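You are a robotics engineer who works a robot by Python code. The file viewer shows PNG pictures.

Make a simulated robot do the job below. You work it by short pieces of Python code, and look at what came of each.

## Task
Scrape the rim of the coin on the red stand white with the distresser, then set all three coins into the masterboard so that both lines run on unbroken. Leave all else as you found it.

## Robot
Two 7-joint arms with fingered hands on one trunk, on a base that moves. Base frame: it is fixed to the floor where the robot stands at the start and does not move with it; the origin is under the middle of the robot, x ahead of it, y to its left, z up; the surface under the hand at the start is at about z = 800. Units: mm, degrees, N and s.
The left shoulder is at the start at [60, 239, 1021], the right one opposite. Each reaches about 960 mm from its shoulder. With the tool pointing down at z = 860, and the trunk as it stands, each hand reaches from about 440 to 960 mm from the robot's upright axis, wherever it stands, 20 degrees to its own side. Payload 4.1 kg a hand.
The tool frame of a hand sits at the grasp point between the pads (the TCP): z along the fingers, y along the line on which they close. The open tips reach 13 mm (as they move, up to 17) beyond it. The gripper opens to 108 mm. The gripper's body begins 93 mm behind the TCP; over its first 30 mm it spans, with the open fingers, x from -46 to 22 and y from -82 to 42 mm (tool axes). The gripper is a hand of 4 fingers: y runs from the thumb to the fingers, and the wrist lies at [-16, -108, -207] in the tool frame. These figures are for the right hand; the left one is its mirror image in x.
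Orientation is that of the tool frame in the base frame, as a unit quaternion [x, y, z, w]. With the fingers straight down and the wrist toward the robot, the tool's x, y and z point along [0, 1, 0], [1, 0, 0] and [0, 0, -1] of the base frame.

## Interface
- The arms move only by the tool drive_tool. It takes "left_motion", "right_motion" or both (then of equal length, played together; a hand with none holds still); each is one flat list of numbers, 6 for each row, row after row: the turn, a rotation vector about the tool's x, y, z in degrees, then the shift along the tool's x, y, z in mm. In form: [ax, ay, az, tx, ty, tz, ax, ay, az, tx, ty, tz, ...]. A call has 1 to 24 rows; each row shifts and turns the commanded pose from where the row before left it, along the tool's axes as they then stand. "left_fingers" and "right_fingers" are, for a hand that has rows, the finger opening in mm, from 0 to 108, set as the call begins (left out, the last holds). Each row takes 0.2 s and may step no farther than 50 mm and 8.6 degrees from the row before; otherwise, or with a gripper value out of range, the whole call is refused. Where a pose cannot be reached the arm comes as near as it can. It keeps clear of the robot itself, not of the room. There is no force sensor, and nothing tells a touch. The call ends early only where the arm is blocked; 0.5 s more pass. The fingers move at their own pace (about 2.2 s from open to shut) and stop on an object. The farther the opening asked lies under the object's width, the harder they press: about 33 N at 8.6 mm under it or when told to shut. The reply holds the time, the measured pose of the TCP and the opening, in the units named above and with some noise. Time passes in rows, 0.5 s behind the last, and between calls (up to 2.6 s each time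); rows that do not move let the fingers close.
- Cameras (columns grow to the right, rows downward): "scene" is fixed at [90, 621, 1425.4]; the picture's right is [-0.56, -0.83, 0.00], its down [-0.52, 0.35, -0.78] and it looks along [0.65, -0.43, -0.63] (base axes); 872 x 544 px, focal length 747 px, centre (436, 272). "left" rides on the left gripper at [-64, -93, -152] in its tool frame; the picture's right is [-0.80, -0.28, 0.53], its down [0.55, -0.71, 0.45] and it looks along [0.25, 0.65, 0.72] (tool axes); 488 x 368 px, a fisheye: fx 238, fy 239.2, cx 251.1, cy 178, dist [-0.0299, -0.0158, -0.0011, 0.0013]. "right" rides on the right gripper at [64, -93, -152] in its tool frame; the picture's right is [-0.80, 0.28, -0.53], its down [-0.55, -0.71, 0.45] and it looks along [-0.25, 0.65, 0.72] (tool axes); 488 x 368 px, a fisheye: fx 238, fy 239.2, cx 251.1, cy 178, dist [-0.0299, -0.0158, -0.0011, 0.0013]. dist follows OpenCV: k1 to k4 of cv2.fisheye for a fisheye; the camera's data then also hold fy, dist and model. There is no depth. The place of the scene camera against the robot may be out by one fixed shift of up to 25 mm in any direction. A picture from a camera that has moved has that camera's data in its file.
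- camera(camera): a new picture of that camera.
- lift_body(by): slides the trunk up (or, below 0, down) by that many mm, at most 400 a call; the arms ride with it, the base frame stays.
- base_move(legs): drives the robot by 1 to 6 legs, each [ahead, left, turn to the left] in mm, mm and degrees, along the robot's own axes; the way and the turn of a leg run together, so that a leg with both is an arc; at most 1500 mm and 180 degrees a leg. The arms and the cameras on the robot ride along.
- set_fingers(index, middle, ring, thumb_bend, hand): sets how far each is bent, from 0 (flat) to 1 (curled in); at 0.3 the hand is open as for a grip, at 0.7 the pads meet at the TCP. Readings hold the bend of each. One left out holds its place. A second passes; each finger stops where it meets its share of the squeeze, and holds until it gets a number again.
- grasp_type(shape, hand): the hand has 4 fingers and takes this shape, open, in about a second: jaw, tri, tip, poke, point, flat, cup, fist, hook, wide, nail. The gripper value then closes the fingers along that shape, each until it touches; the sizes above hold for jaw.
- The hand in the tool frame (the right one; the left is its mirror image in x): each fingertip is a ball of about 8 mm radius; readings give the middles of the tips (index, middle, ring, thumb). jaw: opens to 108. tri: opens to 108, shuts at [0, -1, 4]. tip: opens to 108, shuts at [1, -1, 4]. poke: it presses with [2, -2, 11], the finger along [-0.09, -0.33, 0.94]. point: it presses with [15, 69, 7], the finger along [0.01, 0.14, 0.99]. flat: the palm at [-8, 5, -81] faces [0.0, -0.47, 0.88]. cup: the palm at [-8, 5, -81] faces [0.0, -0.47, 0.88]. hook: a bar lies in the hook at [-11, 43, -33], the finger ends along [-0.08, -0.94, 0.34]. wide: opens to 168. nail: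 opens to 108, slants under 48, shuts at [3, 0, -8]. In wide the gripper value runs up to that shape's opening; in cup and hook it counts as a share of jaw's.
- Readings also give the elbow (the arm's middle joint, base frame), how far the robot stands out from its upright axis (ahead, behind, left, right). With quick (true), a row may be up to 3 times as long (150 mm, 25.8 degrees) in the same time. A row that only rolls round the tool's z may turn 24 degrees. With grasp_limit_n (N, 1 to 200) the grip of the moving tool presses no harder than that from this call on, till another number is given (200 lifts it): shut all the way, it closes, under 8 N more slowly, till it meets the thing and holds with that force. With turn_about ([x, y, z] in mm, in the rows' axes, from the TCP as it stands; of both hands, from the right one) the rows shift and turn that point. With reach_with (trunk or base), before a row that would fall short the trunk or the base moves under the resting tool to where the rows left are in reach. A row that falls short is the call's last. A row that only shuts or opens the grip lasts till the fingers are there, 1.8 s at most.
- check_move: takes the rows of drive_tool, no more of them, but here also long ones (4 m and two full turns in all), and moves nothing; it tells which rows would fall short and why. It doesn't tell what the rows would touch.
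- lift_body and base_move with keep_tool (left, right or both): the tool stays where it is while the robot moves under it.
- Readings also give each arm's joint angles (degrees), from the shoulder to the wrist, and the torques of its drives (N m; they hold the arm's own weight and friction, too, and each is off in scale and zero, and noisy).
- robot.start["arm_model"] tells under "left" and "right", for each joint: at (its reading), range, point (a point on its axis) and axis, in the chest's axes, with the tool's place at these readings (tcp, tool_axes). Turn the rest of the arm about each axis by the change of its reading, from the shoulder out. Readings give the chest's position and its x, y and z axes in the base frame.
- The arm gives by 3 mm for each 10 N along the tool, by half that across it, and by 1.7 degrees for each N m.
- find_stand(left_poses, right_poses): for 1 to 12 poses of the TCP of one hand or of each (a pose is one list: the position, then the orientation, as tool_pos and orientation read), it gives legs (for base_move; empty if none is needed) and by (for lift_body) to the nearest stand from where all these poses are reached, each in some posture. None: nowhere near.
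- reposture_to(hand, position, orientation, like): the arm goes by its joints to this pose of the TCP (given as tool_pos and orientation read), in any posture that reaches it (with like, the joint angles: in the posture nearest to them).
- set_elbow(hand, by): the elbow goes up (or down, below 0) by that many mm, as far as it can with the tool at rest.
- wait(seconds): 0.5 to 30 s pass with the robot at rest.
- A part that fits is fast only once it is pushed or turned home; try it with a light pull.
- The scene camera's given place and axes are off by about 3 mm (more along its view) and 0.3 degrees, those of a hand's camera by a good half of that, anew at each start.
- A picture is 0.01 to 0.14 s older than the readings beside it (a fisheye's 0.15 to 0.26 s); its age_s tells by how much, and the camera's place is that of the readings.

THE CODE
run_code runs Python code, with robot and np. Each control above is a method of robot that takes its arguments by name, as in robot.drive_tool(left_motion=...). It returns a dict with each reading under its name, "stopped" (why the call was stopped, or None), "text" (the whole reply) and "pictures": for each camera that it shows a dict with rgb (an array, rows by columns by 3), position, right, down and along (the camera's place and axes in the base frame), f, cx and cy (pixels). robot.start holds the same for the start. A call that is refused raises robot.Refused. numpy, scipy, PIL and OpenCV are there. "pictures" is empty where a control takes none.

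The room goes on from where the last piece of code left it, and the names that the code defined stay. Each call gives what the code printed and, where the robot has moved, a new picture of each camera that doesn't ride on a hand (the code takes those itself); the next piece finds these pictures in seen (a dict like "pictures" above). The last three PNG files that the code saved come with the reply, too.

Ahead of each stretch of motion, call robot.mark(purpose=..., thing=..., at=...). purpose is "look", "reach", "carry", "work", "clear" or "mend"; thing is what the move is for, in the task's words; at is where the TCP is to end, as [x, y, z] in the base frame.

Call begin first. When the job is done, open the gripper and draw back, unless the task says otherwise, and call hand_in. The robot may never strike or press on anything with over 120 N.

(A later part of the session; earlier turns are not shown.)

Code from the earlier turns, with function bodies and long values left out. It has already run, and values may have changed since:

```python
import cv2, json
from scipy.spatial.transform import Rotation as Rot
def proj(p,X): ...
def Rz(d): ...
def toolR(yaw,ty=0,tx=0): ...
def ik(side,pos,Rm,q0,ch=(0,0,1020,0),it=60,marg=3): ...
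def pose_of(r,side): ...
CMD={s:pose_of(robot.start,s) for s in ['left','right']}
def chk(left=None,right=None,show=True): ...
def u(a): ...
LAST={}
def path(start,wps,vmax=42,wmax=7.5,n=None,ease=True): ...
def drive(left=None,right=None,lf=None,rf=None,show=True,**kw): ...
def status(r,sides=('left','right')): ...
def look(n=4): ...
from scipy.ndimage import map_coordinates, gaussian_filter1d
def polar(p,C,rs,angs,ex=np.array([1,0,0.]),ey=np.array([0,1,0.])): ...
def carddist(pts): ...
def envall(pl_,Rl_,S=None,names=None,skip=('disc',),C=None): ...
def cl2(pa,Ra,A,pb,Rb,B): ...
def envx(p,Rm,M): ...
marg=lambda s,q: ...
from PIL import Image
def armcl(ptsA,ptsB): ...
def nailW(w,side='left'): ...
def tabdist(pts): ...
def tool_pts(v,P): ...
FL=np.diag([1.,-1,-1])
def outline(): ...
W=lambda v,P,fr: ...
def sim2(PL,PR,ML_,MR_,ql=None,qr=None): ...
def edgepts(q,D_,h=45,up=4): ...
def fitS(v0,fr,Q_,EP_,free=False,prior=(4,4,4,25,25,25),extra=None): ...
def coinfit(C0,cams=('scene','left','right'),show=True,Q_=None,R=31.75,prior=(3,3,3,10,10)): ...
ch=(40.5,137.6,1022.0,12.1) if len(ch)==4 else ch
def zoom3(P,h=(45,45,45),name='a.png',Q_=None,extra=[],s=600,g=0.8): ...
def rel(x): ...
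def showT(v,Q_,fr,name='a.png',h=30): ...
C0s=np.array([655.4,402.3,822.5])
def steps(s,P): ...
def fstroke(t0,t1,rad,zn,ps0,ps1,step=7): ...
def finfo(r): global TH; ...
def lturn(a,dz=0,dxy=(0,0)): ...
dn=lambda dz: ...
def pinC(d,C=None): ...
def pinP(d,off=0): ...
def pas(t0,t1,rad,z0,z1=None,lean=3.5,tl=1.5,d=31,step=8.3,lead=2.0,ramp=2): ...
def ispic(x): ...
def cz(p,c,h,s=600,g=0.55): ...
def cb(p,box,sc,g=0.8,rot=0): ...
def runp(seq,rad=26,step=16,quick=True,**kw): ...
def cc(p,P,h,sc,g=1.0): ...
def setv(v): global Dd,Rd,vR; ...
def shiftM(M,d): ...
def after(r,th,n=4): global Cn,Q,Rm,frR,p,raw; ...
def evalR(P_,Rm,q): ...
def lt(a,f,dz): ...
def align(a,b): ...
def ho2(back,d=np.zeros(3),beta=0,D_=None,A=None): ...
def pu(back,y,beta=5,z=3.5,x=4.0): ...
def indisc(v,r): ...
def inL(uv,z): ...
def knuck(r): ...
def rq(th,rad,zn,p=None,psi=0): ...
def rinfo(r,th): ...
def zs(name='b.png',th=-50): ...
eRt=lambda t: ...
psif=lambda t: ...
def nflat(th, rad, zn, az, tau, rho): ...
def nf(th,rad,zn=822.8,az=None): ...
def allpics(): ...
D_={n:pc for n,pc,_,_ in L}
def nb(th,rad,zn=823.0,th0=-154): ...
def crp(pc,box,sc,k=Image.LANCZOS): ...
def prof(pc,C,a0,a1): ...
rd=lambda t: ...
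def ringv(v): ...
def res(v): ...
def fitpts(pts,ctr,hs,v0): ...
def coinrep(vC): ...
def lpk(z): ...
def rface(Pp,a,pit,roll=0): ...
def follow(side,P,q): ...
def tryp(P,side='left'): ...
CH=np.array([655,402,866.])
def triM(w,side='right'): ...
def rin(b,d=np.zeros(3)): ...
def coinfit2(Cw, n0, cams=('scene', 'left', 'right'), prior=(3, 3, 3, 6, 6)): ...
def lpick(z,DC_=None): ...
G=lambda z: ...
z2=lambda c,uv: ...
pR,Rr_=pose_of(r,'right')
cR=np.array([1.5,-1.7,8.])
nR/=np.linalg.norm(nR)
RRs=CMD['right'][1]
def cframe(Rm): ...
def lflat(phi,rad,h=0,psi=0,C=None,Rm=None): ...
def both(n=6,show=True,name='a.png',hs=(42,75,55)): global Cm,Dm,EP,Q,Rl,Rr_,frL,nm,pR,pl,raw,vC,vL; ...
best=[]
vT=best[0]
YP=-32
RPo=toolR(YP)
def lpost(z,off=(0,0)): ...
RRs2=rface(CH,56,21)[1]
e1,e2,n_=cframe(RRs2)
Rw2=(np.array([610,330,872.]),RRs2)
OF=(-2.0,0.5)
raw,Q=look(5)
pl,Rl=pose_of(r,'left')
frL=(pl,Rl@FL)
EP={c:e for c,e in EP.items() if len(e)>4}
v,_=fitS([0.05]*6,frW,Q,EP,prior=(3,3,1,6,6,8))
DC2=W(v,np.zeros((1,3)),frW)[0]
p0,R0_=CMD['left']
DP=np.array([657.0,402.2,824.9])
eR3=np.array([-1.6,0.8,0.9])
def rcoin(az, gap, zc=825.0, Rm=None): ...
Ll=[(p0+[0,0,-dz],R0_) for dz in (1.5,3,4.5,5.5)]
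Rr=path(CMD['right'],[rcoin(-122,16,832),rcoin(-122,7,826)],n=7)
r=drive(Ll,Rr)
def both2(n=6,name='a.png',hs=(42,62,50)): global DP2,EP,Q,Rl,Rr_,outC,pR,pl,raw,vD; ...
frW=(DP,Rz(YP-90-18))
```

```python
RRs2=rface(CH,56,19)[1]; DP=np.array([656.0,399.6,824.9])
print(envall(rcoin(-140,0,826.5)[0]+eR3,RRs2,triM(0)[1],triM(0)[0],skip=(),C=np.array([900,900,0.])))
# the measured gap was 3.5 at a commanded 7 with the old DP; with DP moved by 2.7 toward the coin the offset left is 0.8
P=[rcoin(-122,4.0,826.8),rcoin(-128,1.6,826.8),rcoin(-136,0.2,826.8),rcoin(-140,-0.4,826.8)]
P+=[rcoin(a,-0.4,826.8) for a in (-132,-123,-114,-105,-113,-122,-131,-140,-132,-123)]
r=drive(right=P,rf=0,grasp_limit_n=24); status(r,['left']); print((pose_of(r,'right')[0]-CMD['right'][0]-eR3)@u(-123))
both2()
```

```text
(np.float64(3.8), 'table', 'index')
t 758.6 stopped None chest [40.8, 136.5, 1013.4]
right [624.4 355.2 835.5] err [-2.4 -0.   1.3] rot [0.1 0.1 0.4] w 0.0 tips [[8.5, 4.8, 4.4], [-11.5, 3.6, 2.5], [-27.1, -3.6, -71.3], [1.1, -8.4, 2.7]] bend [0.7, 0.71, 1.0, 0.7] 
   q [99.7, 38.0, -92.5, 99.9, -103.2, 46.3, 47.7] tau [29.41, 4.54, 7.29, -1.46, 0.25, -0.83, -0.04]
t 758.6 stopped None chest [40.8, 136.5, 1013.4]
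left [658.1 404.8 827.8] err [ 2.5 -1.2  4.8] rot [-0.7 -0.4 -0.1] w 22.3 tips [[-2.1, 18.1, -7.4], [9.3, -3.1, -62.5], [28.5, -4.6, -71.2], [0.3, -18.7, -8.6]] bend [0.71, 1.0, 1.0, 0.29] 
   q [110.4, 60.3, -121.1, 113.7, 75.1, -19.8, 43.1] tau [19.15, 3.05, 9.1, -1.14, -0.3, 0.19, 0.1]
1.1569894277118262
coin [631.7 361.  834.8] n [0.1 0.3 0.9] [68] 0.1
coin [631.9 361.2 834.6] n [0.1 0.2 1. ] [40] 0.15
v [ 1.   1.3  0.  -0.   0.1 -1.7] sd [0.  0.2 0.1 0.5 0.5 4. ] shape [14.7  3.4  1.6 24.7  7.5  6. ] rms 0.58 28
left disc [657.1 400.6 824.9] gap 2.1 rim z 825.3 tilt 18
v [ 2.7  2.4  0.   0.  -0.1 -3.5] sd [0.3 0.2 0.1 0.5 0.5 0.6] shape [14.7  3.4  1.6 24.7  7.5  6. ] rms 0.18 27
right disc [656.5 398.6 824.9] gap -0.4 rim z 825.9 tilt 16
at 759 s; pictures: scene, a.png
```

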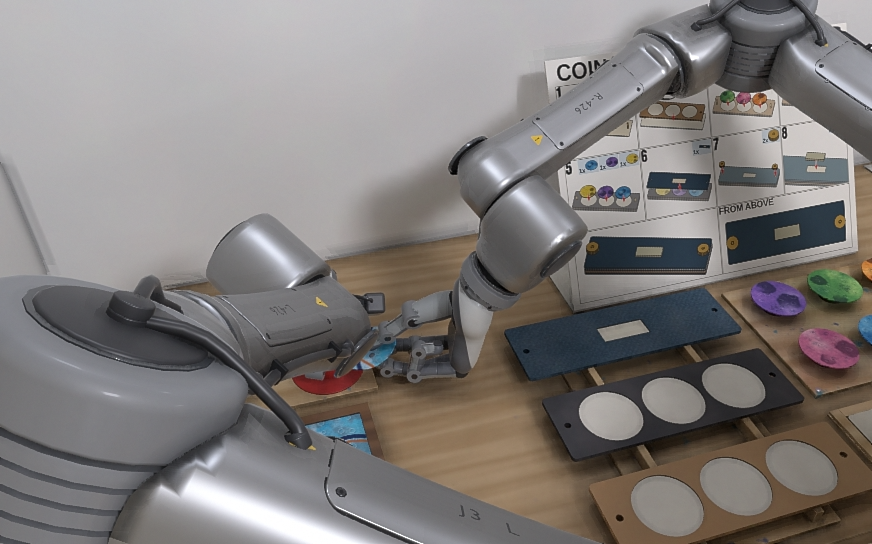

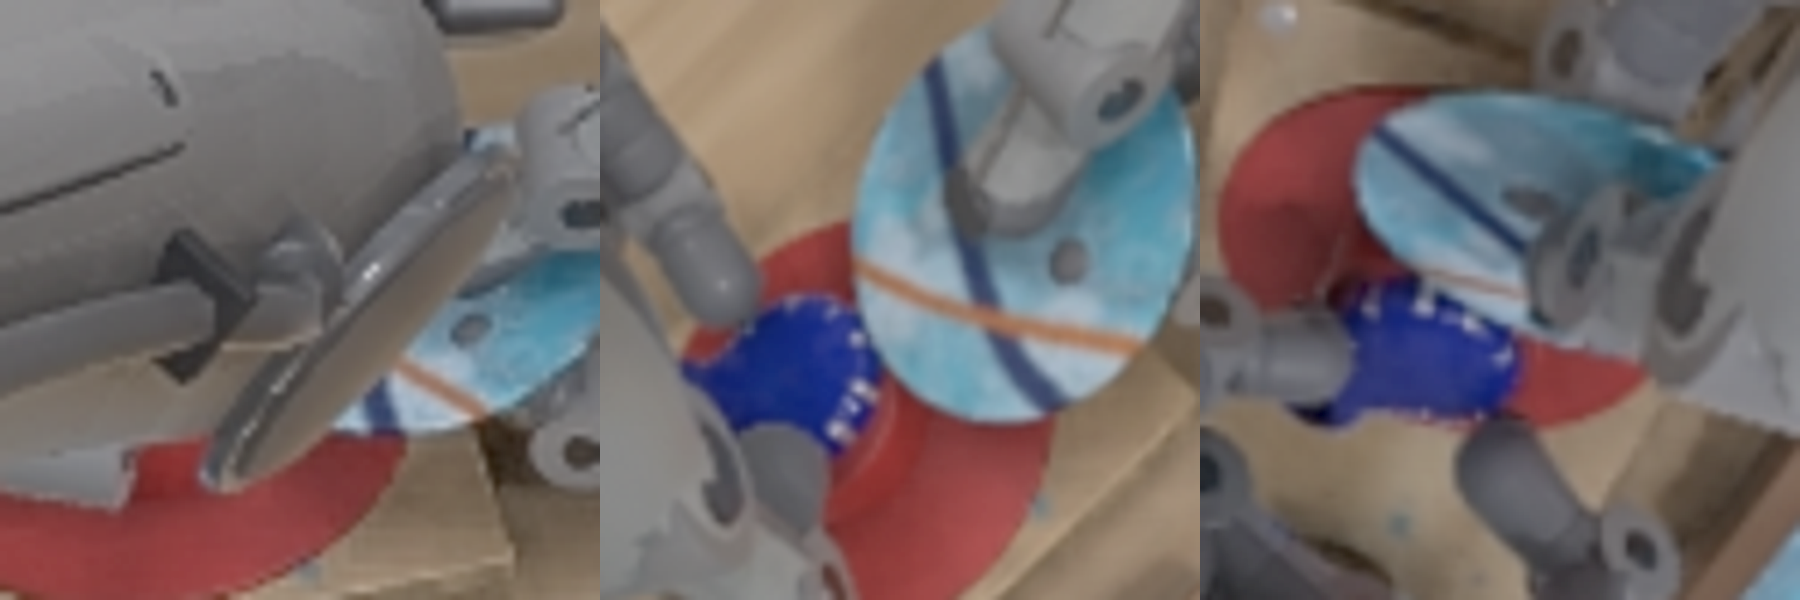

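```python
DP=np.array([656.8,399.8,824.9])
P=[rcoin(-131,-1.2,827.2),rcoin(-139,-1.8,827.2)]
for k in range(5):
    P+=[rcoin(a,-1.9,827.2) for a in ((-130,-122,-114,-106) if k%2==0 else (-114,-122,-130,-139))]
P+=[rcoin(-100,-1.9,827.2)]
r=drive(right=P); status(r,['left']); print((pose_of(r,'right')[0]-CMD['right'][0]-eR3)@u(-100))
both2(8)
```

```text
t 763.7 stopped None chest [39.7, 136.0, 1010.9]
right [643.8 350.7 835.9] err [-1.5  0.7  1.2] rot [-0.   0.1  0.1] w 0.0 tips [[9.4, 2.5, 4.0], [-9.3, 3.8, 4.1], [-27.1, -3.6, -71.3], [1.1, -8.4, 2.7]] bend [0.71, 0.71, 1.0, 0.69] 
   q [98.7, 39.2, -92.2, 97.4, -100.8, 45.6, 42.7] tau [31.06, 4.91, 7.76, -1.6, 0.43, -1.2, -0.2]
t 763.7 stopped None chest [39.7, 136.0, 1010.9]
left [658.2 405.2 827.8] err [ 2.6 -0.8  4.8] rot [-0.6 -0.4 -0.1] w 22.3 tips [[-2.1, 18.1, -7.4], [9.3, -3.1, -62.5], [28.5, -4.6, -71.2], [0.3, -18.7, -8.6]] bend [0.71, 1.0, 1.0, 0.28] 
   q [110.8, 60.3, -121.2, 113.7, 75.9, -19.8, 42.5] tau [18.75, 1.89, 9.68, -1.25, -0.35, 0.35, 0.18]
0.13274554535758024
coin [648.4 355.1 834.8] n [0.1 0.3 0.9] [62] 0.12
coin [650.5 355.1 834. ] n [0.1 0.3 0.9] [44] 0.11
v [ 2.6 -0.4  0.  -0.   0.2 -0. ] sd [0.  0.2 0.1 0.5 0.5 4.2] shape [14.7  3.4  1.6 24.7  7.5  6. ] rms 0.45 26
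left disc [654.8 400.9 824.9] gap 1.5 rim z 824.6 tilt 20
v [ 0.2  0.9  0.   0.1 -0.1 -1.2] sd [0.3 0.2 0.1 0.5 0.5 0.7] shape [14.7  3.4  1.6 24.7  7.5  6. ] rms 0.39 29
right disc [657.5 401.4 824.9] gap 1.8 rim z 824.5 tilt 19
at 764 s; pictures: scene, a.png
```

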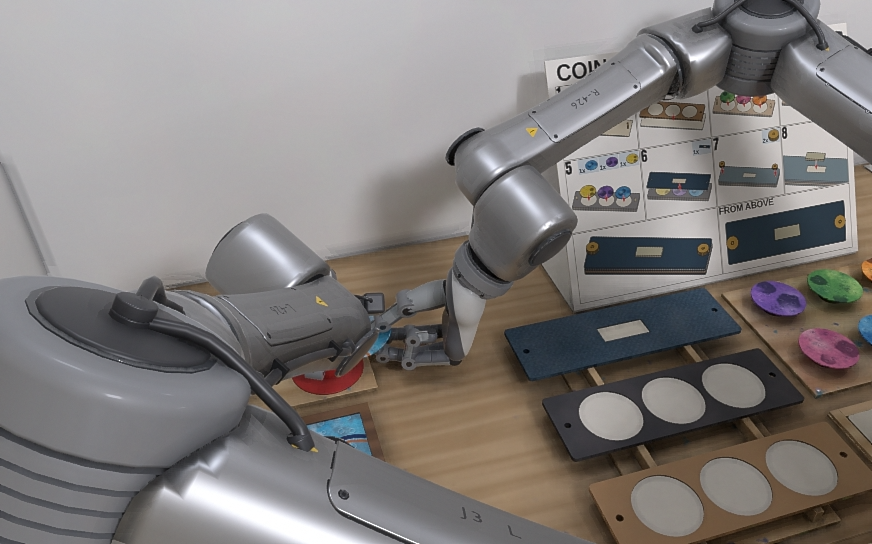

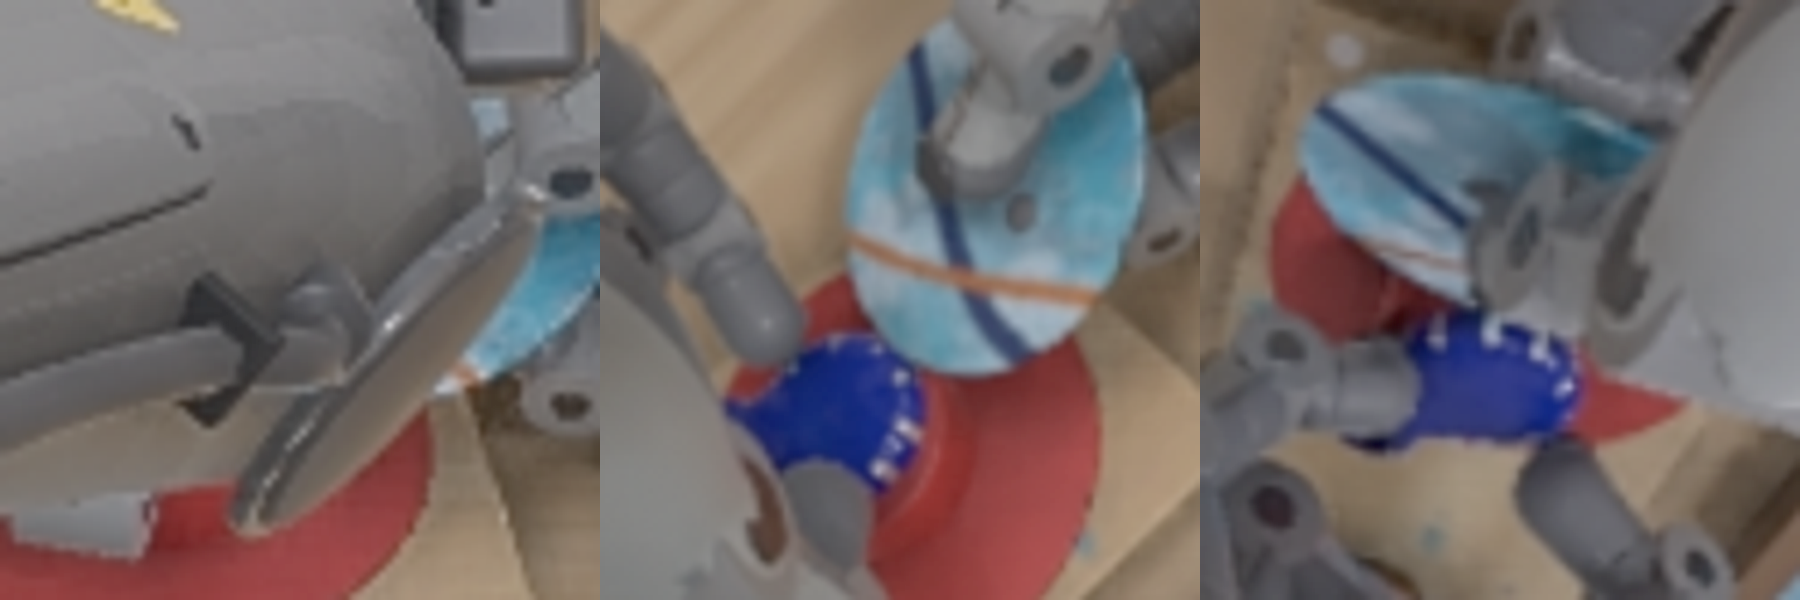

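```python
AP=allpics(); seenid=set(); U=[]
for n,pc in AP+[('old.'+k,v_) for k,v_ in D_.items()]:
    key=int(pc['rgb'][::17,::17].astype(int).sum())
    if key in seenid: continue
    seenid.add(key); U.append((n,pc))
print(len(U))
angs=np.arange(0,360,0.5); rs=np.arange(27,35,0.1)
def ringstack(C):
    acc=np.zeros((len(angs),len(rs),3)); wt=np.zeros((len(angs),1,1)); used=[]
    for n,pc in U:
        d=np.linalg.norm(pc['position']-C); res=pc['f']/d if 'f' in pc else 0
        if res<0.85: continue
        uv=proj(pc,C)[0]; H_,W_=pc['rgb'].shape[:2]
        if not(30<uv[0]<W_-30 and 30<uv[1]<H_-30): continue
        try: v_=coinfit(C,('c',),show=False,Q_={'c':pc},prior=(4,4,2,3,3)); v_=coinfit(v_[:3],('c',),show=False,Q_={'c':pc},prior=(4,4,2,3,3))
        except Exception: continue
        B=Rot.from_rotvec(np.radians([v_[3],v_[4],0])).as_matrix(); im=polar(pc,v_[:3],rs,angs,B[:,0],B[:,1])
        ins=im[:,5:15].mean(1); rgm=im[:,30:48,0].max(1); out=im[:,70:].mean(1)
        ok=(ins[:,2]-ins[:,0]>10)&(rgm>ins[:,0]+10)&(out[:,0]-out[:,2]>8)
        ok=gaussian_filter1d(ok.astype(float),6,mode='wrap')>0.6
        if ok.mean()<0.25: continue
        g=im/ins[ok].mean(); w=ok*res**3
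        acc+=g*w[:,None,None]; wt+=w[:,None,None]; used.append((n,round(res,2),round(ok.mean(),2)))
    print(len(used),used[:30]); return acc/np.maximum(wt,1e-9)
SM=ringstack(np.array([688.5,507.6,823.5])); SL_=ringstack(np.array([714.4,593.0,823.5]))
im=np.vstack([cv2.resize(np.clip(S_.transpose(1,0,2)*140,0,255).astype(np.uint8),(1800,240)) for S_ in (SM,SL_)]); Image.fromarray(im).save('a.png')
for S_ in (SM,SL_):
    pr=S_[:,25:60,:2].mean(2); good=pr.mean(1)>0.2
    for nm,sig in (('bright',S_[:,36:46,0].mean(1)),('outer',S_[:,46:54,2].mean(1)),('inner',S_[:,28:36,0].mean(1))):
        s_=np.where(good,sig,np.nan); s_=np.where(good,sig-gaussian_filter1d(np.where(good,sig,0),20,mode='wrap')/np.maximum(gaussian_filter1d(good*1.,20,mode='wrap'),1e-3),0)
        F_=np.abs(np.fft.rfft(s_))/good.sum()*2; k=np.argsort(-F_[10:80])[:6]+10; print(nm,[(int(i),round(F_[i]*100,1)) for i in k],'med',round(np.median(F_[10:80])*100,2))
```

```text
66
26 [('P0.scene', np.float64(0.87), np.float64(0.94)), ('sc', np.float64(0.87), np.float64(0.42)), ('S1', np.float64(0.89), np.float64(0.63)), ('VIEWS.R2[1]', np.float64(0.86), np.float64(0.69)), ('FE.b1.pic', np.float64(0.87), np.float64(0.94)), ('Q.left', np.float64(0.99), np.float64(0.93)), ('S2', np.float64(0.87), np.float64(0.7)), ('Sx', np.float64(0.89), np.float64(0.52)), ('FT[15][0]', np.float64(1.22), np.float64(0.44)), ('PG', np.float64(1.66), np.float64(0.5)), ('PH', np.float64(1.14), np.float64(0.33)), ('PI', np.float64(1.98), np.float64(0.56)), ('qS', np.float64(0.89), np.float64(0.34)), ('OB[0][0]', np.float64(1.01), np.float64(0.58)), ('ext[4][0]', np.float64(1.02), np.float64(0.93)), ('ext[6][0]', np.float64(0.86), np.float64(0.48)), ('D_.Q.left', np.float64(1.21), np.float64(0.61)), ('D_.st.scene', np.float64(0.87), np.float64(0.94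)), ('Q0s.left', np.float64(1.04), np.float64(0.93)), ('Q0s.right', np.float64(0.9), np.float64(0.52)), ('Q2.scene', np.float64(0.89), np.float64(0.26)), ('Q2.right', np.float64(0.87), np.float64(0.57)), ('Q3.scene', np.float64(0.89), np.float64(0.27)), ('Q3.right', np.float64(0.87), np.float64(0.57)), ('QRa', np.float64(0.88), np.float64(0.39)), ('Q1.left', np.float64(1.19), np.float64(0.49))]
16 [('P0.scene', np.float64(0.86), np.float64(0.93)), ('S1', np.float64(0.88), np.float64(0.93)), ('FE.b1.pic', np.float64(0.86), np.float64(0.93)), ('Sx', np.float64(0.88), np.float64(0.93)), ('FT[15][0]', np.float64(1.13), np.float64(0.59)), ('qS', np.float64(0.88), np.float64(0.93)), ('OB[0][0]', np.float64(0.88), np.float64(0.82)), ('OB[1][0]', np.float64(0.88), np.float64(0.7)), ('ext[0][0]', np.float64(0.88), np.float64(0.72)), ('D_.Q.left', np.float64(1.13), np.float64(0.85)), ('D_.st.scene', np.float64(0.86), np.float64(0.93)), ('Q0s.scene', np.float64(0.88), np.float64(0.92)), ('Q2.scene', np.float64(0.88), np.float64(0.38)), ('Q3.scene', np.float64(0.88), np.float64(0.36)), ('extra[0][0]', np.float64(0.88), np.float64(0.46)), ('Q1.left', np.float64(1.11), np.float64(0.76))]
bright [(19, np.float64(2.2)), (13, np.float64(1.9)), (10, np.float64(1.7)), (14, np.float64(1.7)), (38, np.float64(1.5)), (18, np.float64(1.5))] med 0.45
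outer [(13, np.float64(2.1)), (19, np.float64(2.0)), (29, np.float64(1.8)), (14, np.float64(1.5)), (18, np.float64(1.4)), (12, np.float64(1.4))] med 0.38
inner [(13, np.float64(2.2)), (38, np.float64(1.9)), (21, np.float64(1.8)), (22, np.float64(1.8)), (19, np.float64(1.8)), (11, np.float64(1.6))] med 0.67
bright [(23, np.float64(2.8)), (11, np.float64(2.7)), (10, np.float64(2.3)), (20, np.float64(2.2)), (24, np.float64(2.1)), (28, np.float64(2.1))] med 0.67
outer [(10, np.float64(3.2)), (11, np.float64(2.5)), (15, np.float64(2.2)), (20, np.float64(2.1)), (13, np.float64(1.9)), (23, np.float64(1.9))] med 0.61
inner [(15, np.float64(3.6)), (20, np.float64(3.2)), (11, np.float64(2.6)), (27, np.float64(2.6)), (26, np.float64(2.6)), (23, np.float64(2.5))] med 0.57
at 764 s; pictures: a.png
```

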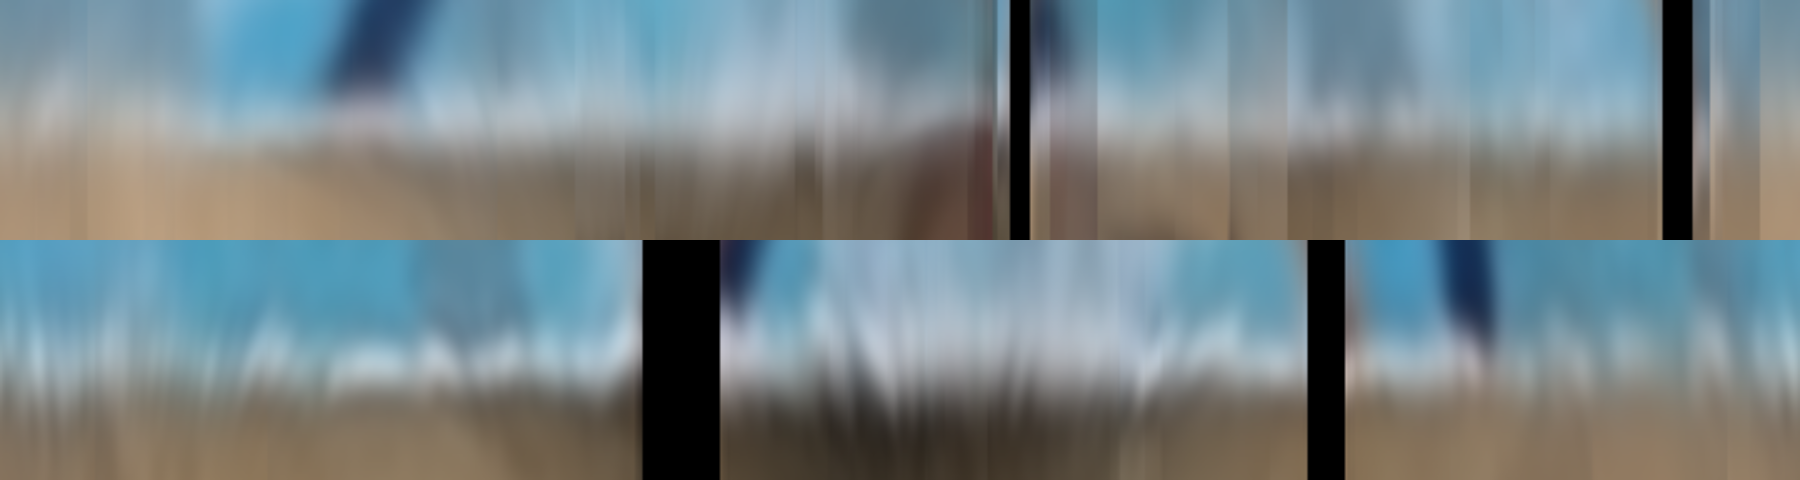

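```python
UD=dict(U); CMc=np.array([688.5,507.6,823.5])
Image.fromarray(np.hstack([cc(UD['PI'],CMc,75,920),cc(UD['PG'],CMc,62,920)])).save('a.png')
```

```text
at 764 s; pictures: a.png
```

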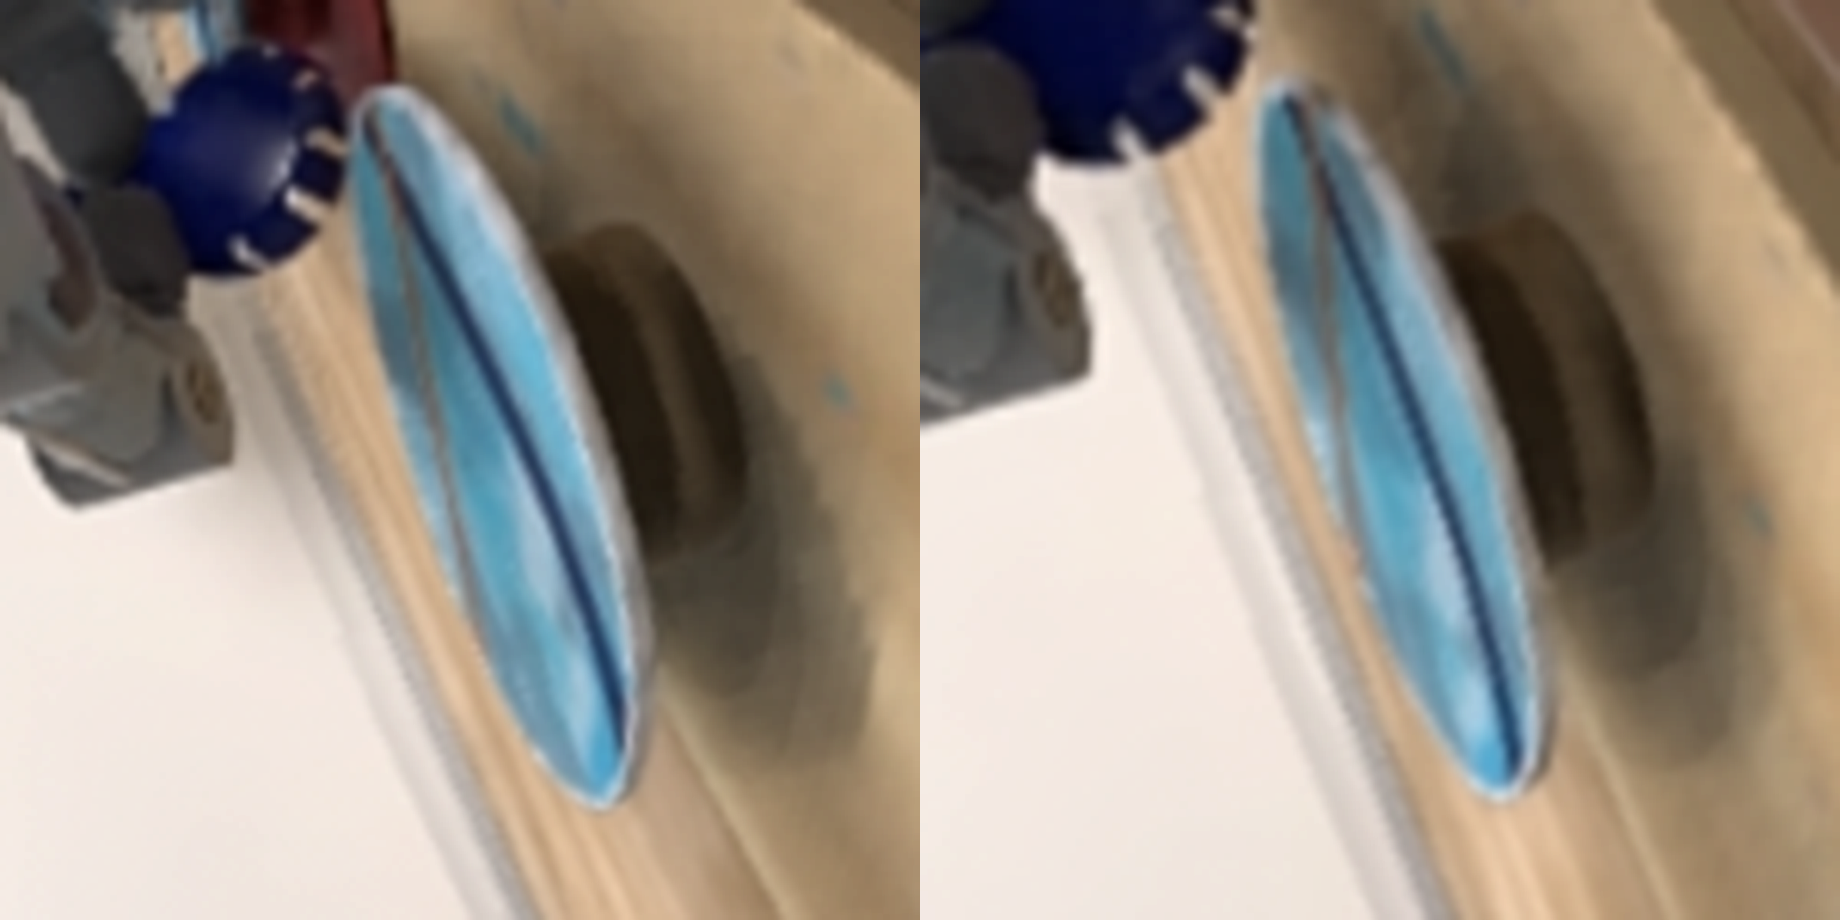

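```python
pc=UD['PI']; uv=proj(pc,CMc)[0].astype(int); print(uv,pc['position'])
box=(uv[0]-5,uv[1]-10,uv[0]+40,uv[1]+62)
a=cb(pc,box,14,g=1.0); box2=(uv[0]-25,uv[1]-66,uv[0]+25,uv[1]+6); b=cb(pc,box2,14,g=1.0)
Image.fromarray(np.hstack([a,b])).save('a.png')
```

```text
[310 263] [629.2 608.9 848.1]
at 764 s; pictures: a.png
```

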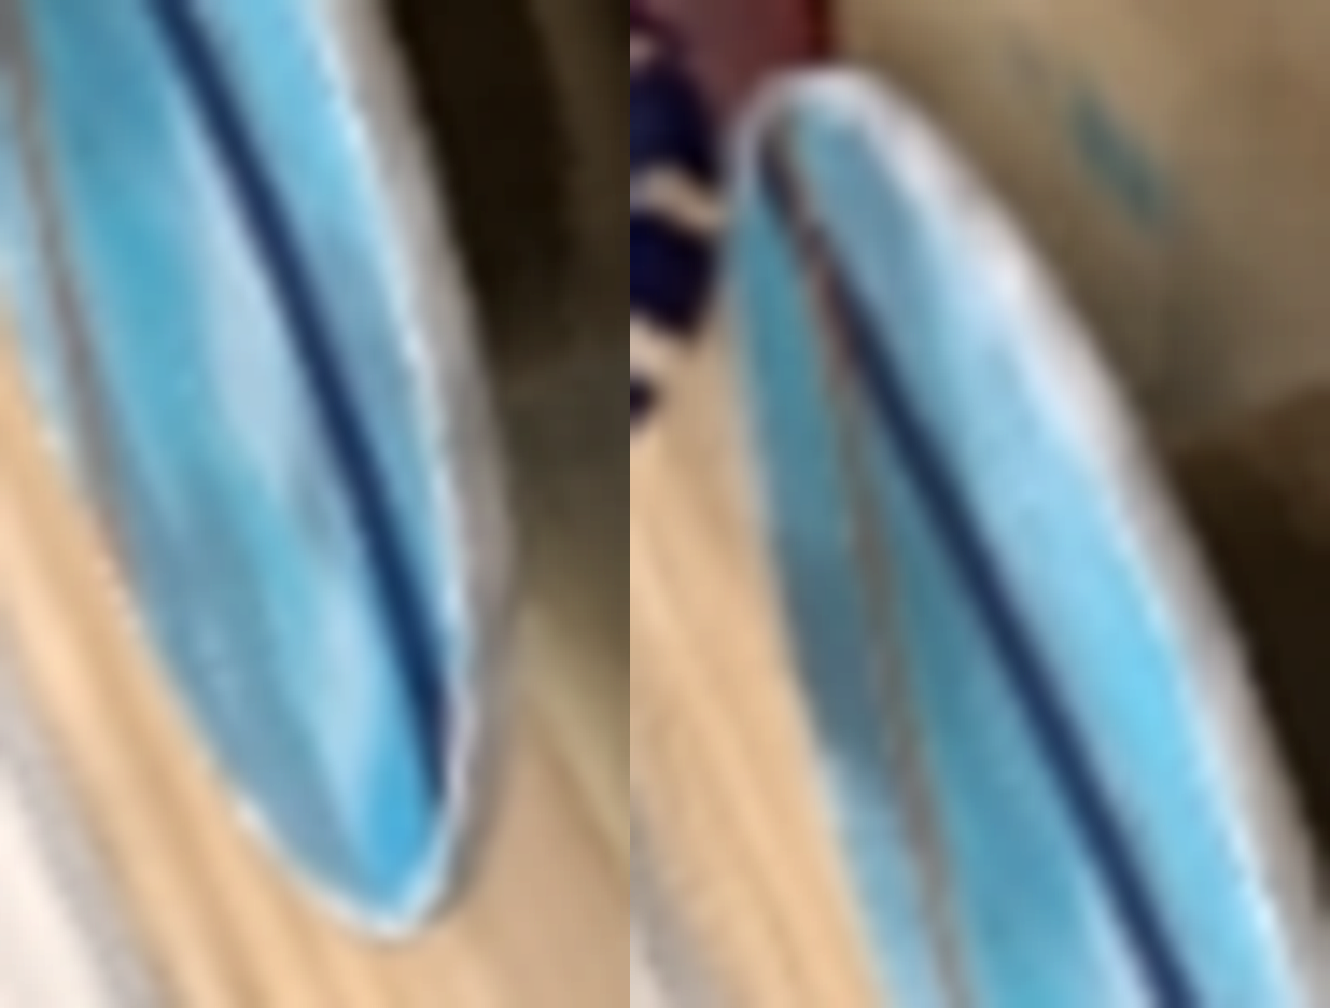

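```python
raw,Q=look(20); Cw=pR+Rr_@cR
Image.fromarray(np.hstack([cc(Q['left'],Cw,48,930),cc(Q['right'],Cw,52,930)])).save('a.png')
```

```text
at 764 s; pictures: a.png
```

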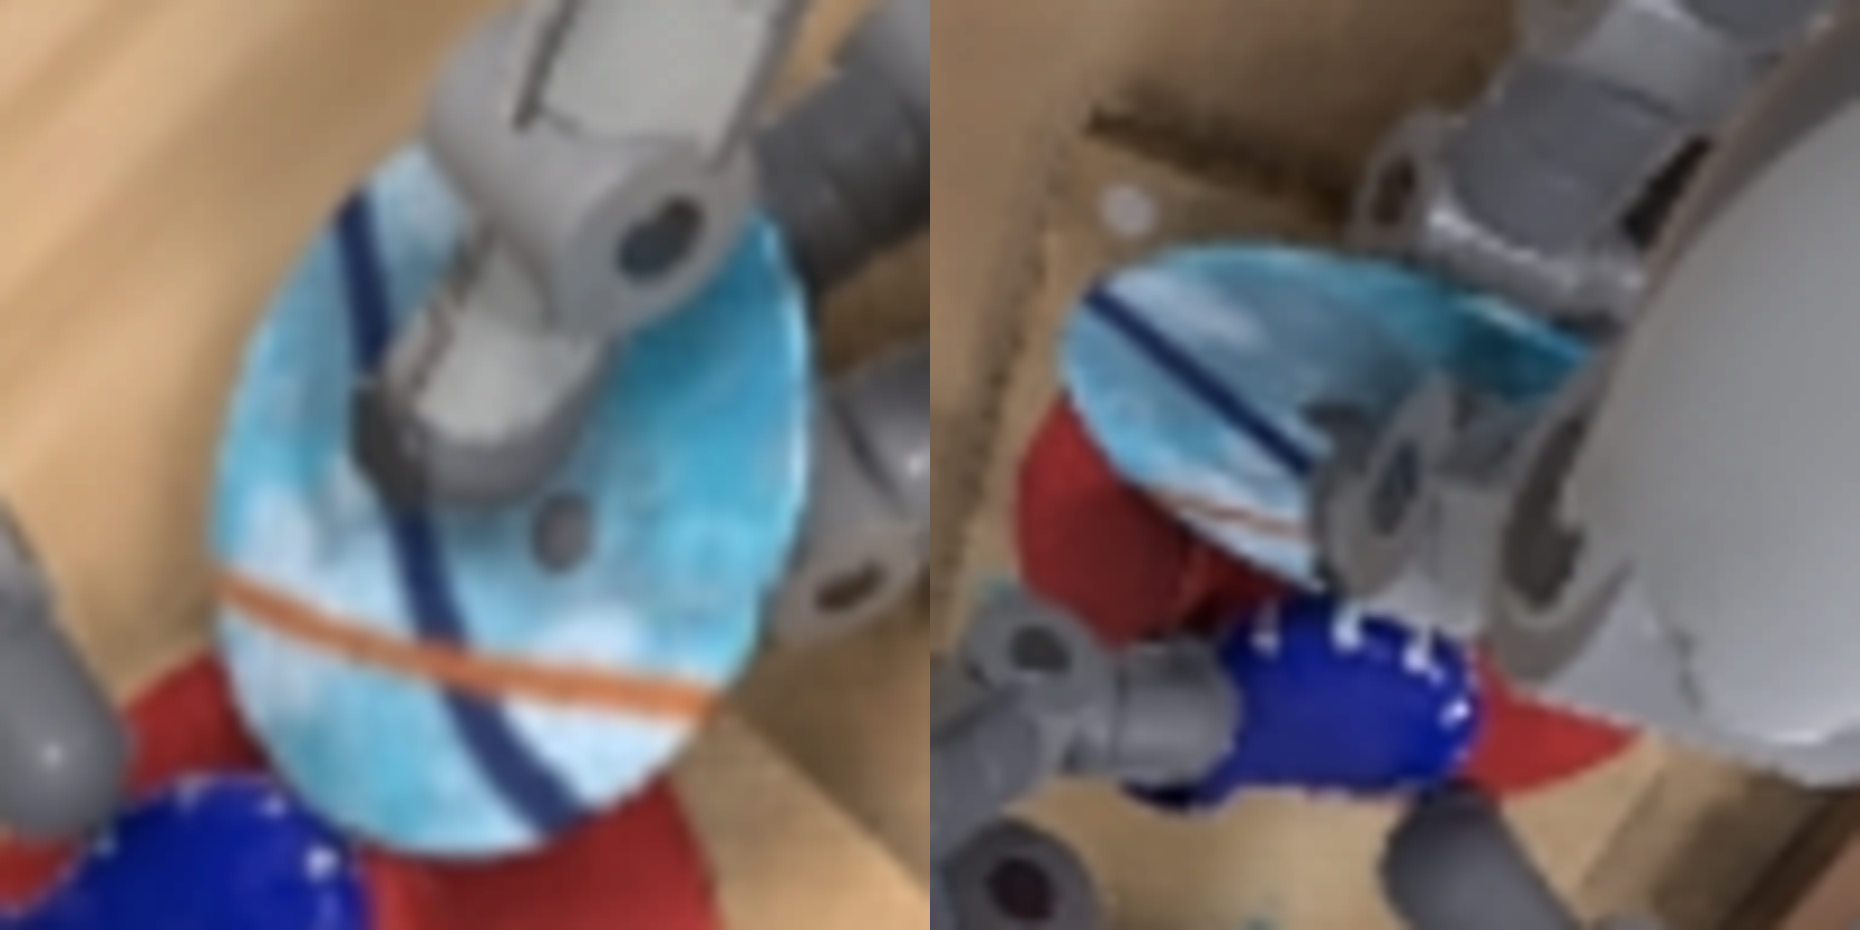

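```python
r=LAST['r']; cam=Q['left']['position']; al=Q['left']['along']; rt=Q['left']['right']; dn=Q['left']['down']; print(cam,al.round(2),rt.round(2))
PLp=pose_of(r,'left'); _,_,ptl=ik('left',*PLp,np.array(r['left_joint angles'],float),ch); qr=np.array(r['right_joint angles'],float)
for dist in (50,60,70):
  for side in (0.3,0.55):
    for az,pit in ((56,19),(30,10),(10,19)):
        d=al+side*rt; d/=np.linalg.norm(d); C=cam+dist*d; Rm=rface(C,az,pit)[1]; P_=C-Rm@cR
        q,e,ptr=ik('right',P_,Rm,qr,ch); ring=C+31.75*np.array([np.cos(a)*cframe(Rm)[0]+np.sin(a)*cframe(Rm)[1] for a in np.arange(0,6.28,0.2)])
        A=PLp[0]+nailW(22)[1][:,:3]@PLp[1].T; dc=(np.linalg.norm(ring[:,None]-A[None],axis=2)-nailW(22)[1][:,3]).min()
        print(dist,side,az,pit,C.round(),'e',round(e),'m',marg('right',q),cl2(*PLp,nailW(22),P_,Rm,triM(0)),'coin',dc.round(),'arms',round(armcl(ptl,ptr)),'card',carddist(ptr),'view',np.degrees(np.arccos(-d@(Rm@nR))).round())
```

```text
[541.9 402.1 981.6] [ 0.7 -0.1 -0.7] [-0.7 -0.5 -0.5]
50 0.3 56 19 [565. 388. 940.] e 0 m 40 (np.float64(6.9), 'cam', 'thumb') coin 24.0 arms 261 card 200 view 33.0
50 0.3 30 10 [565. 388. 940.] e 0 m 39 (np.float64(1.6), 'cam', 'thumb') coin 23.0 arms 245 card 238 view 32.0
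50 0.3 10 19 [565. 388. 940.] e 0 m 35 (np.float64(-11.7), 'cam', 'thumb') coin 23.0 arms 183 card 265 view 42.0
50 0.55 56 19 [556. 383. 937.] e 0 m 38 (np.float64(8.6), 'cam', 'thumb') coin 33.0 arms 268 card 202 view 23.0
50 0.55 30 10 [556. 383. 937.] e 0 m 37 (np.float64(6.4), 'cam', 'thumb') coin 32.0 arms 253 card 239 view 25.0
50 0.55 10 19 [556. 383. 937.] e 0 m 34 (np.float64(-4.9), 'cam', 'thumb') coin 27.0 arms 191 card 266 view 33.0
60 0.3 56 19 [570. 385. 931.] e 0 m 40 (np.float64(14.5), 'cam', 'thumb') coin 21.0 arms 259 card 195 view 33.0
60 0.3 30 10 [570. 385. 931.] e 0 m 38 (np.float64(8.1), 'cam', 'thumb') coin 21.0 arms 244 card 231 view 32.0
60 0.3 10 19 [570. 385. 931.] e 0 m 35 (np.float64(-9.8), 'cam', 'thumb') coin 22.0 arms 183 card 259 view 42.0
60 0.55 56 19 [559. 379. 929.] e 0 m 38 (np.float64(16.9), 'cam', 'thumb') coin 34.0 arms 268 card 197 view 23.0
60 0.55 30 10 [559. 379. 929.] e 0 m 36 (np.float64(14.4), 'cam', 'thumb') coin 33.0 arms 255 card 232 view 25.0
60 0.55 10 19 [559. 379. 929.] e 0 m 34 (np.float64(0.7), 'cam', 'thumb') coin 34.0 arms 192 card 260 view 33.0
70 0.3 56 19 [574. 382. 923.] e 0 m 40 (np.float64(22.0), 'cam', 'thumb') coin 20.0 arms 258 card 189 view 33.0
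70 0.3 30 10 [574. 382. 923.] e 0 m 38 (np.float64(13.6), 'cam', 'thumb') coin 19.0 arms 244 card 225 view 32.0
70 0.3 10 19 [574. 382. 923.] e 0 m 35 (np.float64(-5.7), 'cam', 'thumb') coin 20.0 arms 182 card 253 view 42.0
70 0.55 56 19 [562. 376. 920.] e 0 m 37 (np.float64(25.5), 'cam', 'thumb') coin 34.0 arms 268 card 192 view 23.0
70 0.55 30 10 [562. 376. 920.] e 0 m 36 (np.float64(22.4), 'cam', 'thumb') coin 33.0 arms 256 card 225 view 25.0
70 0.55 10 19 [562. 376. 920.] e 0 m 35 (np.float64(5.1), 'cam', 'thumb') coin 34.0 arms 194 card 254 view 33.0
at 764 s; pictures: none, as the robot has not moved
```

```python
d=al+0.55*rt; d/=np.linalg.norm(d); Cv=cam+65*d; Gv=(Cv-RRs2@cR-eR3,RRs2)
p0=CMD['right'][0]
P=[(p0+4*u(-100)+[0,0,1],RRs2)]+path((p0+4*u(-100)+[0,0,1],RRs2),[(np.array([622,328,856.]),RRs2),(np.array([572,340,905.]),RRs2),Gv],vmax=26)
e1,e2,_=cframe(RRs2); rg0=31.75*np.array([np.cos(a)*e1+np.sin(a)*e2 for a in np.arange(0,6.28,0.2)])
print(len(P),[cl2(*PLp,nailW(22),*p_,triM(0))[0] for p_ in P],[(np.linalg.norm((p_[0]+RRs2@cR+rg0)[:,None]-A[None],axis=2)-nailW(22)[1][:,3]).min().round() for p_ in P],min(envx(*p_,triM(0))[0] for p_ in P[2:]),tryp(P,'right'))
robot.mark(purpose='look',thing='rim of the coin from the red stand',at=Gv[0].round().tolist())
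r=drive(right=P,rf=0,grasp_limit_n=14)
raw,Q=look(16); pR,Rr_=pose_of(r,'right'); Cw=pR+Rr_@cR
Image.fromarray(cc(Q['left'],Cw,135,1350)).save('a.png')
```

```text
9 [np.float64(34.1), np.float64(42.2), np.float64(57.8), np.float64(67.0), np.float64(70.4), np.float64(67.9), np.float64(50.4), np.float64(31.7), np.float64(22.6)] [np.float64(11.0), np.float64(17.0), np.float64(31.0), np.float64(46.0), np.float64(49.0), np.float64(47.0), np.float64(43.0), np.float64(36.0), np.float64(33.0)] 6.4 every row is in reach
t 766.0 stopped None chest [40.1, 137.1, 1014.0]
right [556.1 371.7 926.5] err [0.2 0.8 2.2] rot [-0.   0.1  0.1] w 0.0 tips [[10.0, 3.0, 3.6], [-9.0, 5.8, 3.3], [-27.1, -3.6, -71.3], [1.1, -8.4, 2.7]] bend [0.7, 0.7, 1.0, 0.7] 
   q [109.5, 37.9, -87.2, 106.7, -97.0, 53.9, 55.1] tau [26.58, 5.33, 6.48, -2.33, 0.21, -0.63, -0.02]
at 766 s; pictures: scene, a.png
```

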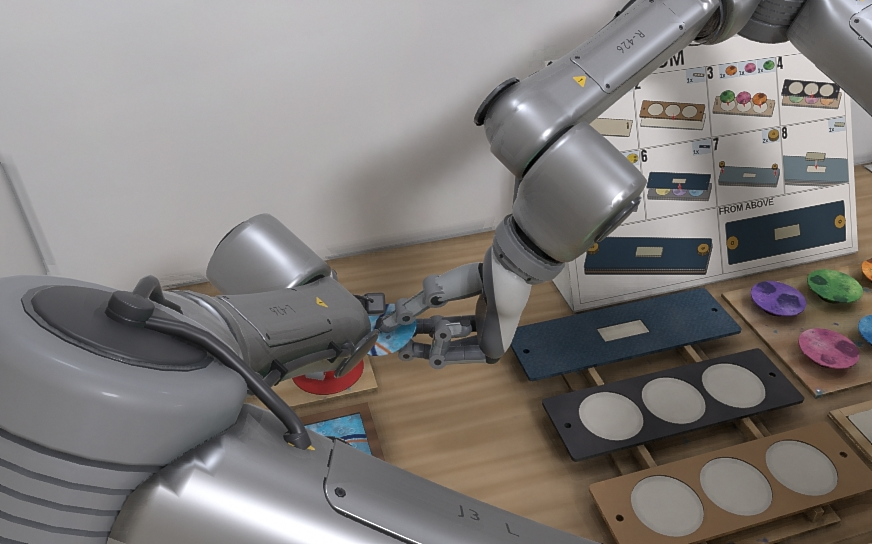

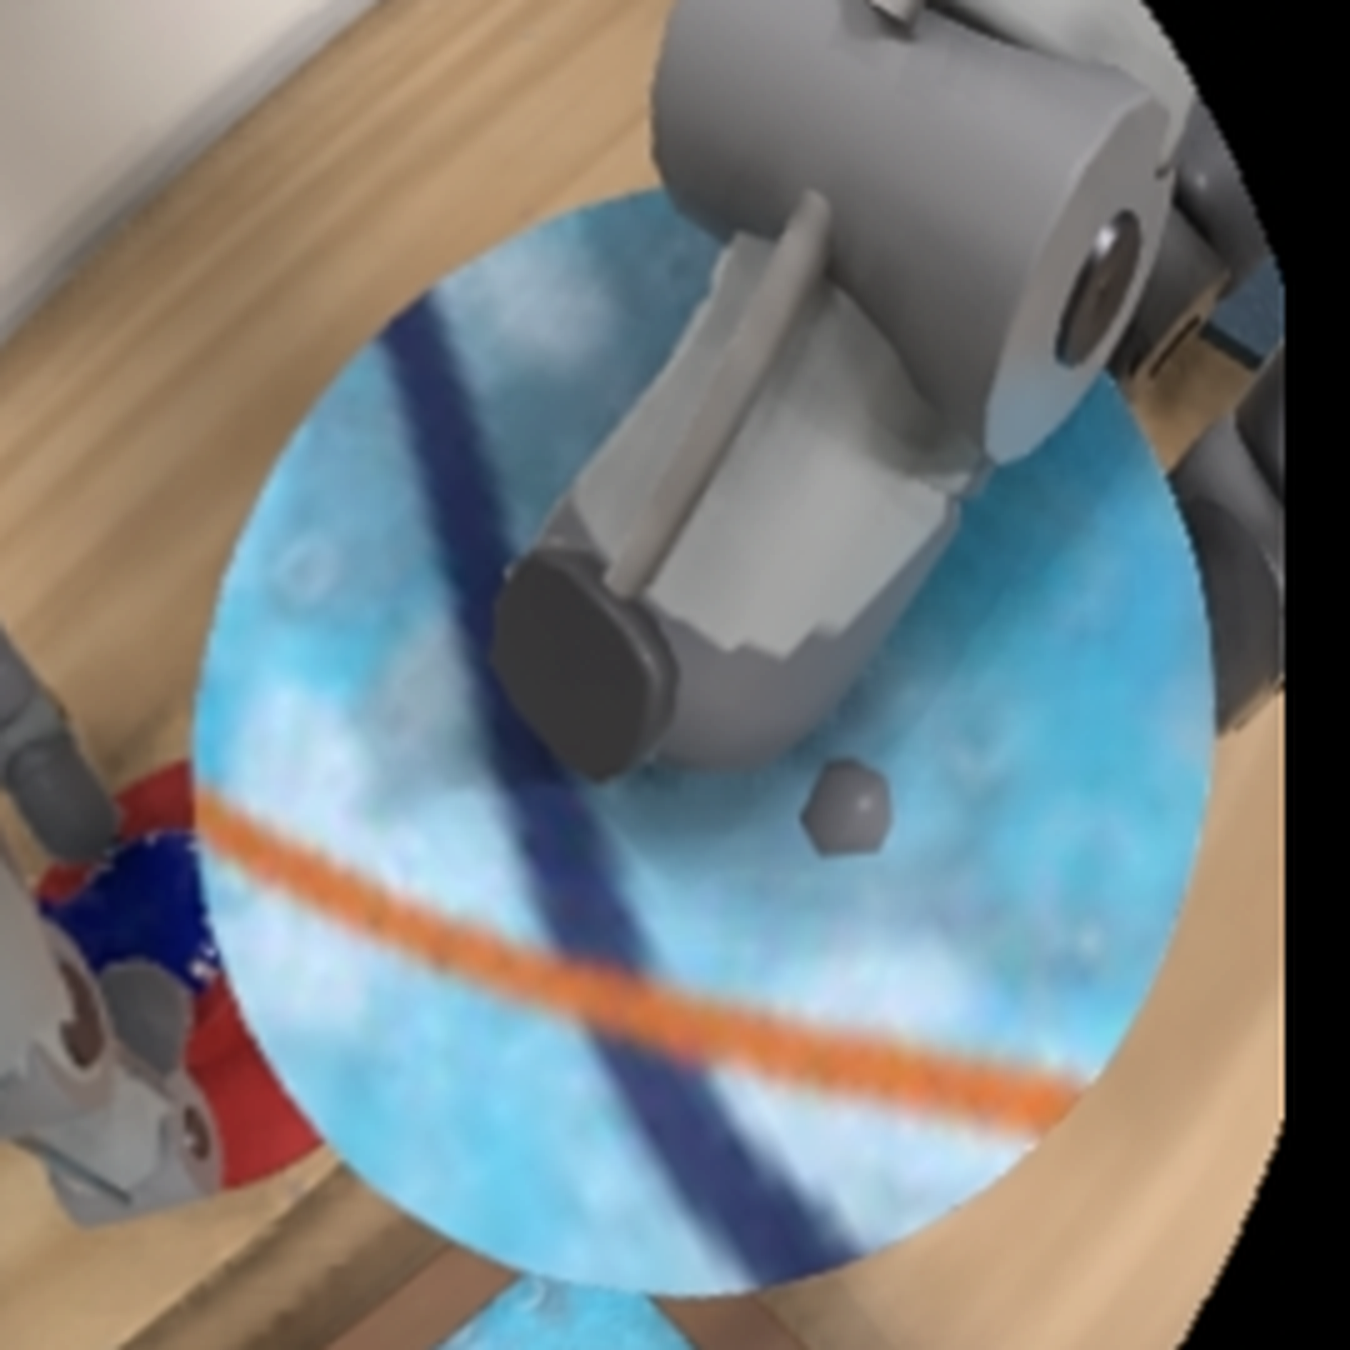

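```python
for c in ('left','right','scene'):
    try:
        C_,n_,vC=coinfit2(Cw,Rr_@nR,(c,),prior=(3,3,3,8,8)); print('  in right',((C_-pR)@Rr_).round(1),np.round(n_@Rr_*100))
        if c=='right': cR_new=(C_-pR)@Rr_; nR_new=n_@Rr_
    except Exception as e: print(c,e)
cR=(cR_new+np.array([1.5,-1.5,8]))/2; nR=nR_new
DP=np.array([656.5,400.8,824.9])
def rvert(az,p,gap,elev=24,yawd=0):
    Z=np.array([0,0,1.]); Rc=np.stack(cframe(np.eye(3)),1); a=az+yawd
    n=-u(a+90); e1=np.cos(np.radians(p))*u(a+180)-np.sin(np.radians(p))*Z; Rm=np.stack([e1,np.cross(n,e1),n],1)@Rc.T
    C=np.r_[DP[:2],828.0]+14.5*u(az)+(31.75+gap)*(np.cos(np.radians(elev))*u(a)+np.sin(np.radians(elev))*Z)
    return C-Rm@cR-eR3,Rm
qr=np.array(r['right_joint angles'],float); T0=triM(0)
for az in (-122,-104):
    for p_ in (5,15,30,45,55):
        P_,Rm=rvert(az,p_,0); q,e,ptr=ik('right',P_,Rm,qr,ch)
        print(az,p_,P_.round(),'e',round(e),'m',marg('right',q),cl2(*PLp,nailW(22),P_,Rm,T0),envall(P_,Rm,T0[1],T0[0],skip=(),C=np.array([900,900,0.])),envx(P_,Rm,T0)[:2],'arms',round(armcl(ptl,ptr)),'card',carddist(ptr),'tab',tabdist(ptr))
```

```text
coin [563.  377.5 923.5] n [0.  0.3 1. ] [77] 0.02
  in right [2.5 0.  9.1] [-12. -99.  -9.]
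coin [561.9 376.  924.1] n [0.1 0.2 1. ] [24] 0.12
  in right [2.4 0.  7.2] [ -8. -99. -13.]
coin [561.9 377.9 924.7] n [0.  0.2 1. ] [26] 0.08
  in right [ 1.3 -1.   8.5] [-12. -99. -12.]
-122 5 [631. 357. 839.] e 0 m 16 (np.float64(36.0), 'thumb', 'thumb') (np.float64(-19.7), 'table', 'wrist') (np.float64(-51.7), 'album') arms 298 card 230 tab 16
-122 15 [631. 357. 840.] e 0 m 22 (np.float64(35.3), 'index', 'index') (np.float64(10.9), 'table', 'curl') (np.float64(-17.3), 'album') arms 292 card 241 tab 50
-122 30 [631. 357. 842.] e 0 m 31 (np.float64(33.5), 'index', 'index') (np.float64(18.1), 'plank', 'index') (np.float64(9.3), 'coinR') arms 264 card 265 tab 99
-122 45 [631. 358. 844.] e 0 m 35 (np.float64(1.3), 'cam', 'cam') (np.float64(21.4), 'plank', 'index') (np.float64(12.4), 'coinR') arms 222 card 275 tab 174
-122 55 [632. 358. 845.] e 0 m 37 (np.float64(-21.5), 'cam', 'cam') (np.float64(23.7), 'plank', 'index') (np.float64(12.6), 'coinR') arms 192 card 271 tab 198
-104 5 [645. 350. 839.] e 1 m 3 (np.float64(29.7), 'index', 'index') (np.float64(-19.7), 'table', 'wrist') (np.float64(-51.7), 'album') arms 310 card 149 tab 16
-104 15 [645. 350. 840.] e 0 m 3 (np.float64(28.7), 'index', 'index') (np.float64(10.9), 'table', 'curl') (np.float64(-17.3), 'album') arms 316 card 163 tab 50
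-104 30 [645. 351. 842.] e 0 m 12 (np.float64(26.9), 'index', 'index') (np.float64(18.0), 'plank', 'index') (np.float64(10.6), 'coinR') arms 296 card 193 tab 100
-104 45 [646. 351. 844.] e 0 m 30 (np.float64(25.0), 'index', 'index') (np.float64(21.3), 'plank', 'index') (np.float64(12.7), 'coinR') arms 256 card 221 tab 142
-104 55 [646. 352. 845.] e 0 m 36 (np.float64(13.3), 'cam', 'cam') (np.float64(23.6), 'plank', 'index') (np.float64(12.9), 'coinR') arms 226 card 232 tab 166
at 766 s; pictures: none, as the robot has not moved
```

```python
from PIL import Image
for cam in ['scene','left','right']:
    r=robot.camera(camera=cam)
    p=r['pictures'][cam]
    im=Image.fromarray(p['rgb'])
    im=im.resize((im.width*2,im.height*2),Image.LANCZOS)
    im.save(f'/tmp/now_{cam}.png')
print(r['text'])
```

```text
taken
at 766 s; pictures: now_scene.png, now_left.png, now_right.png
```

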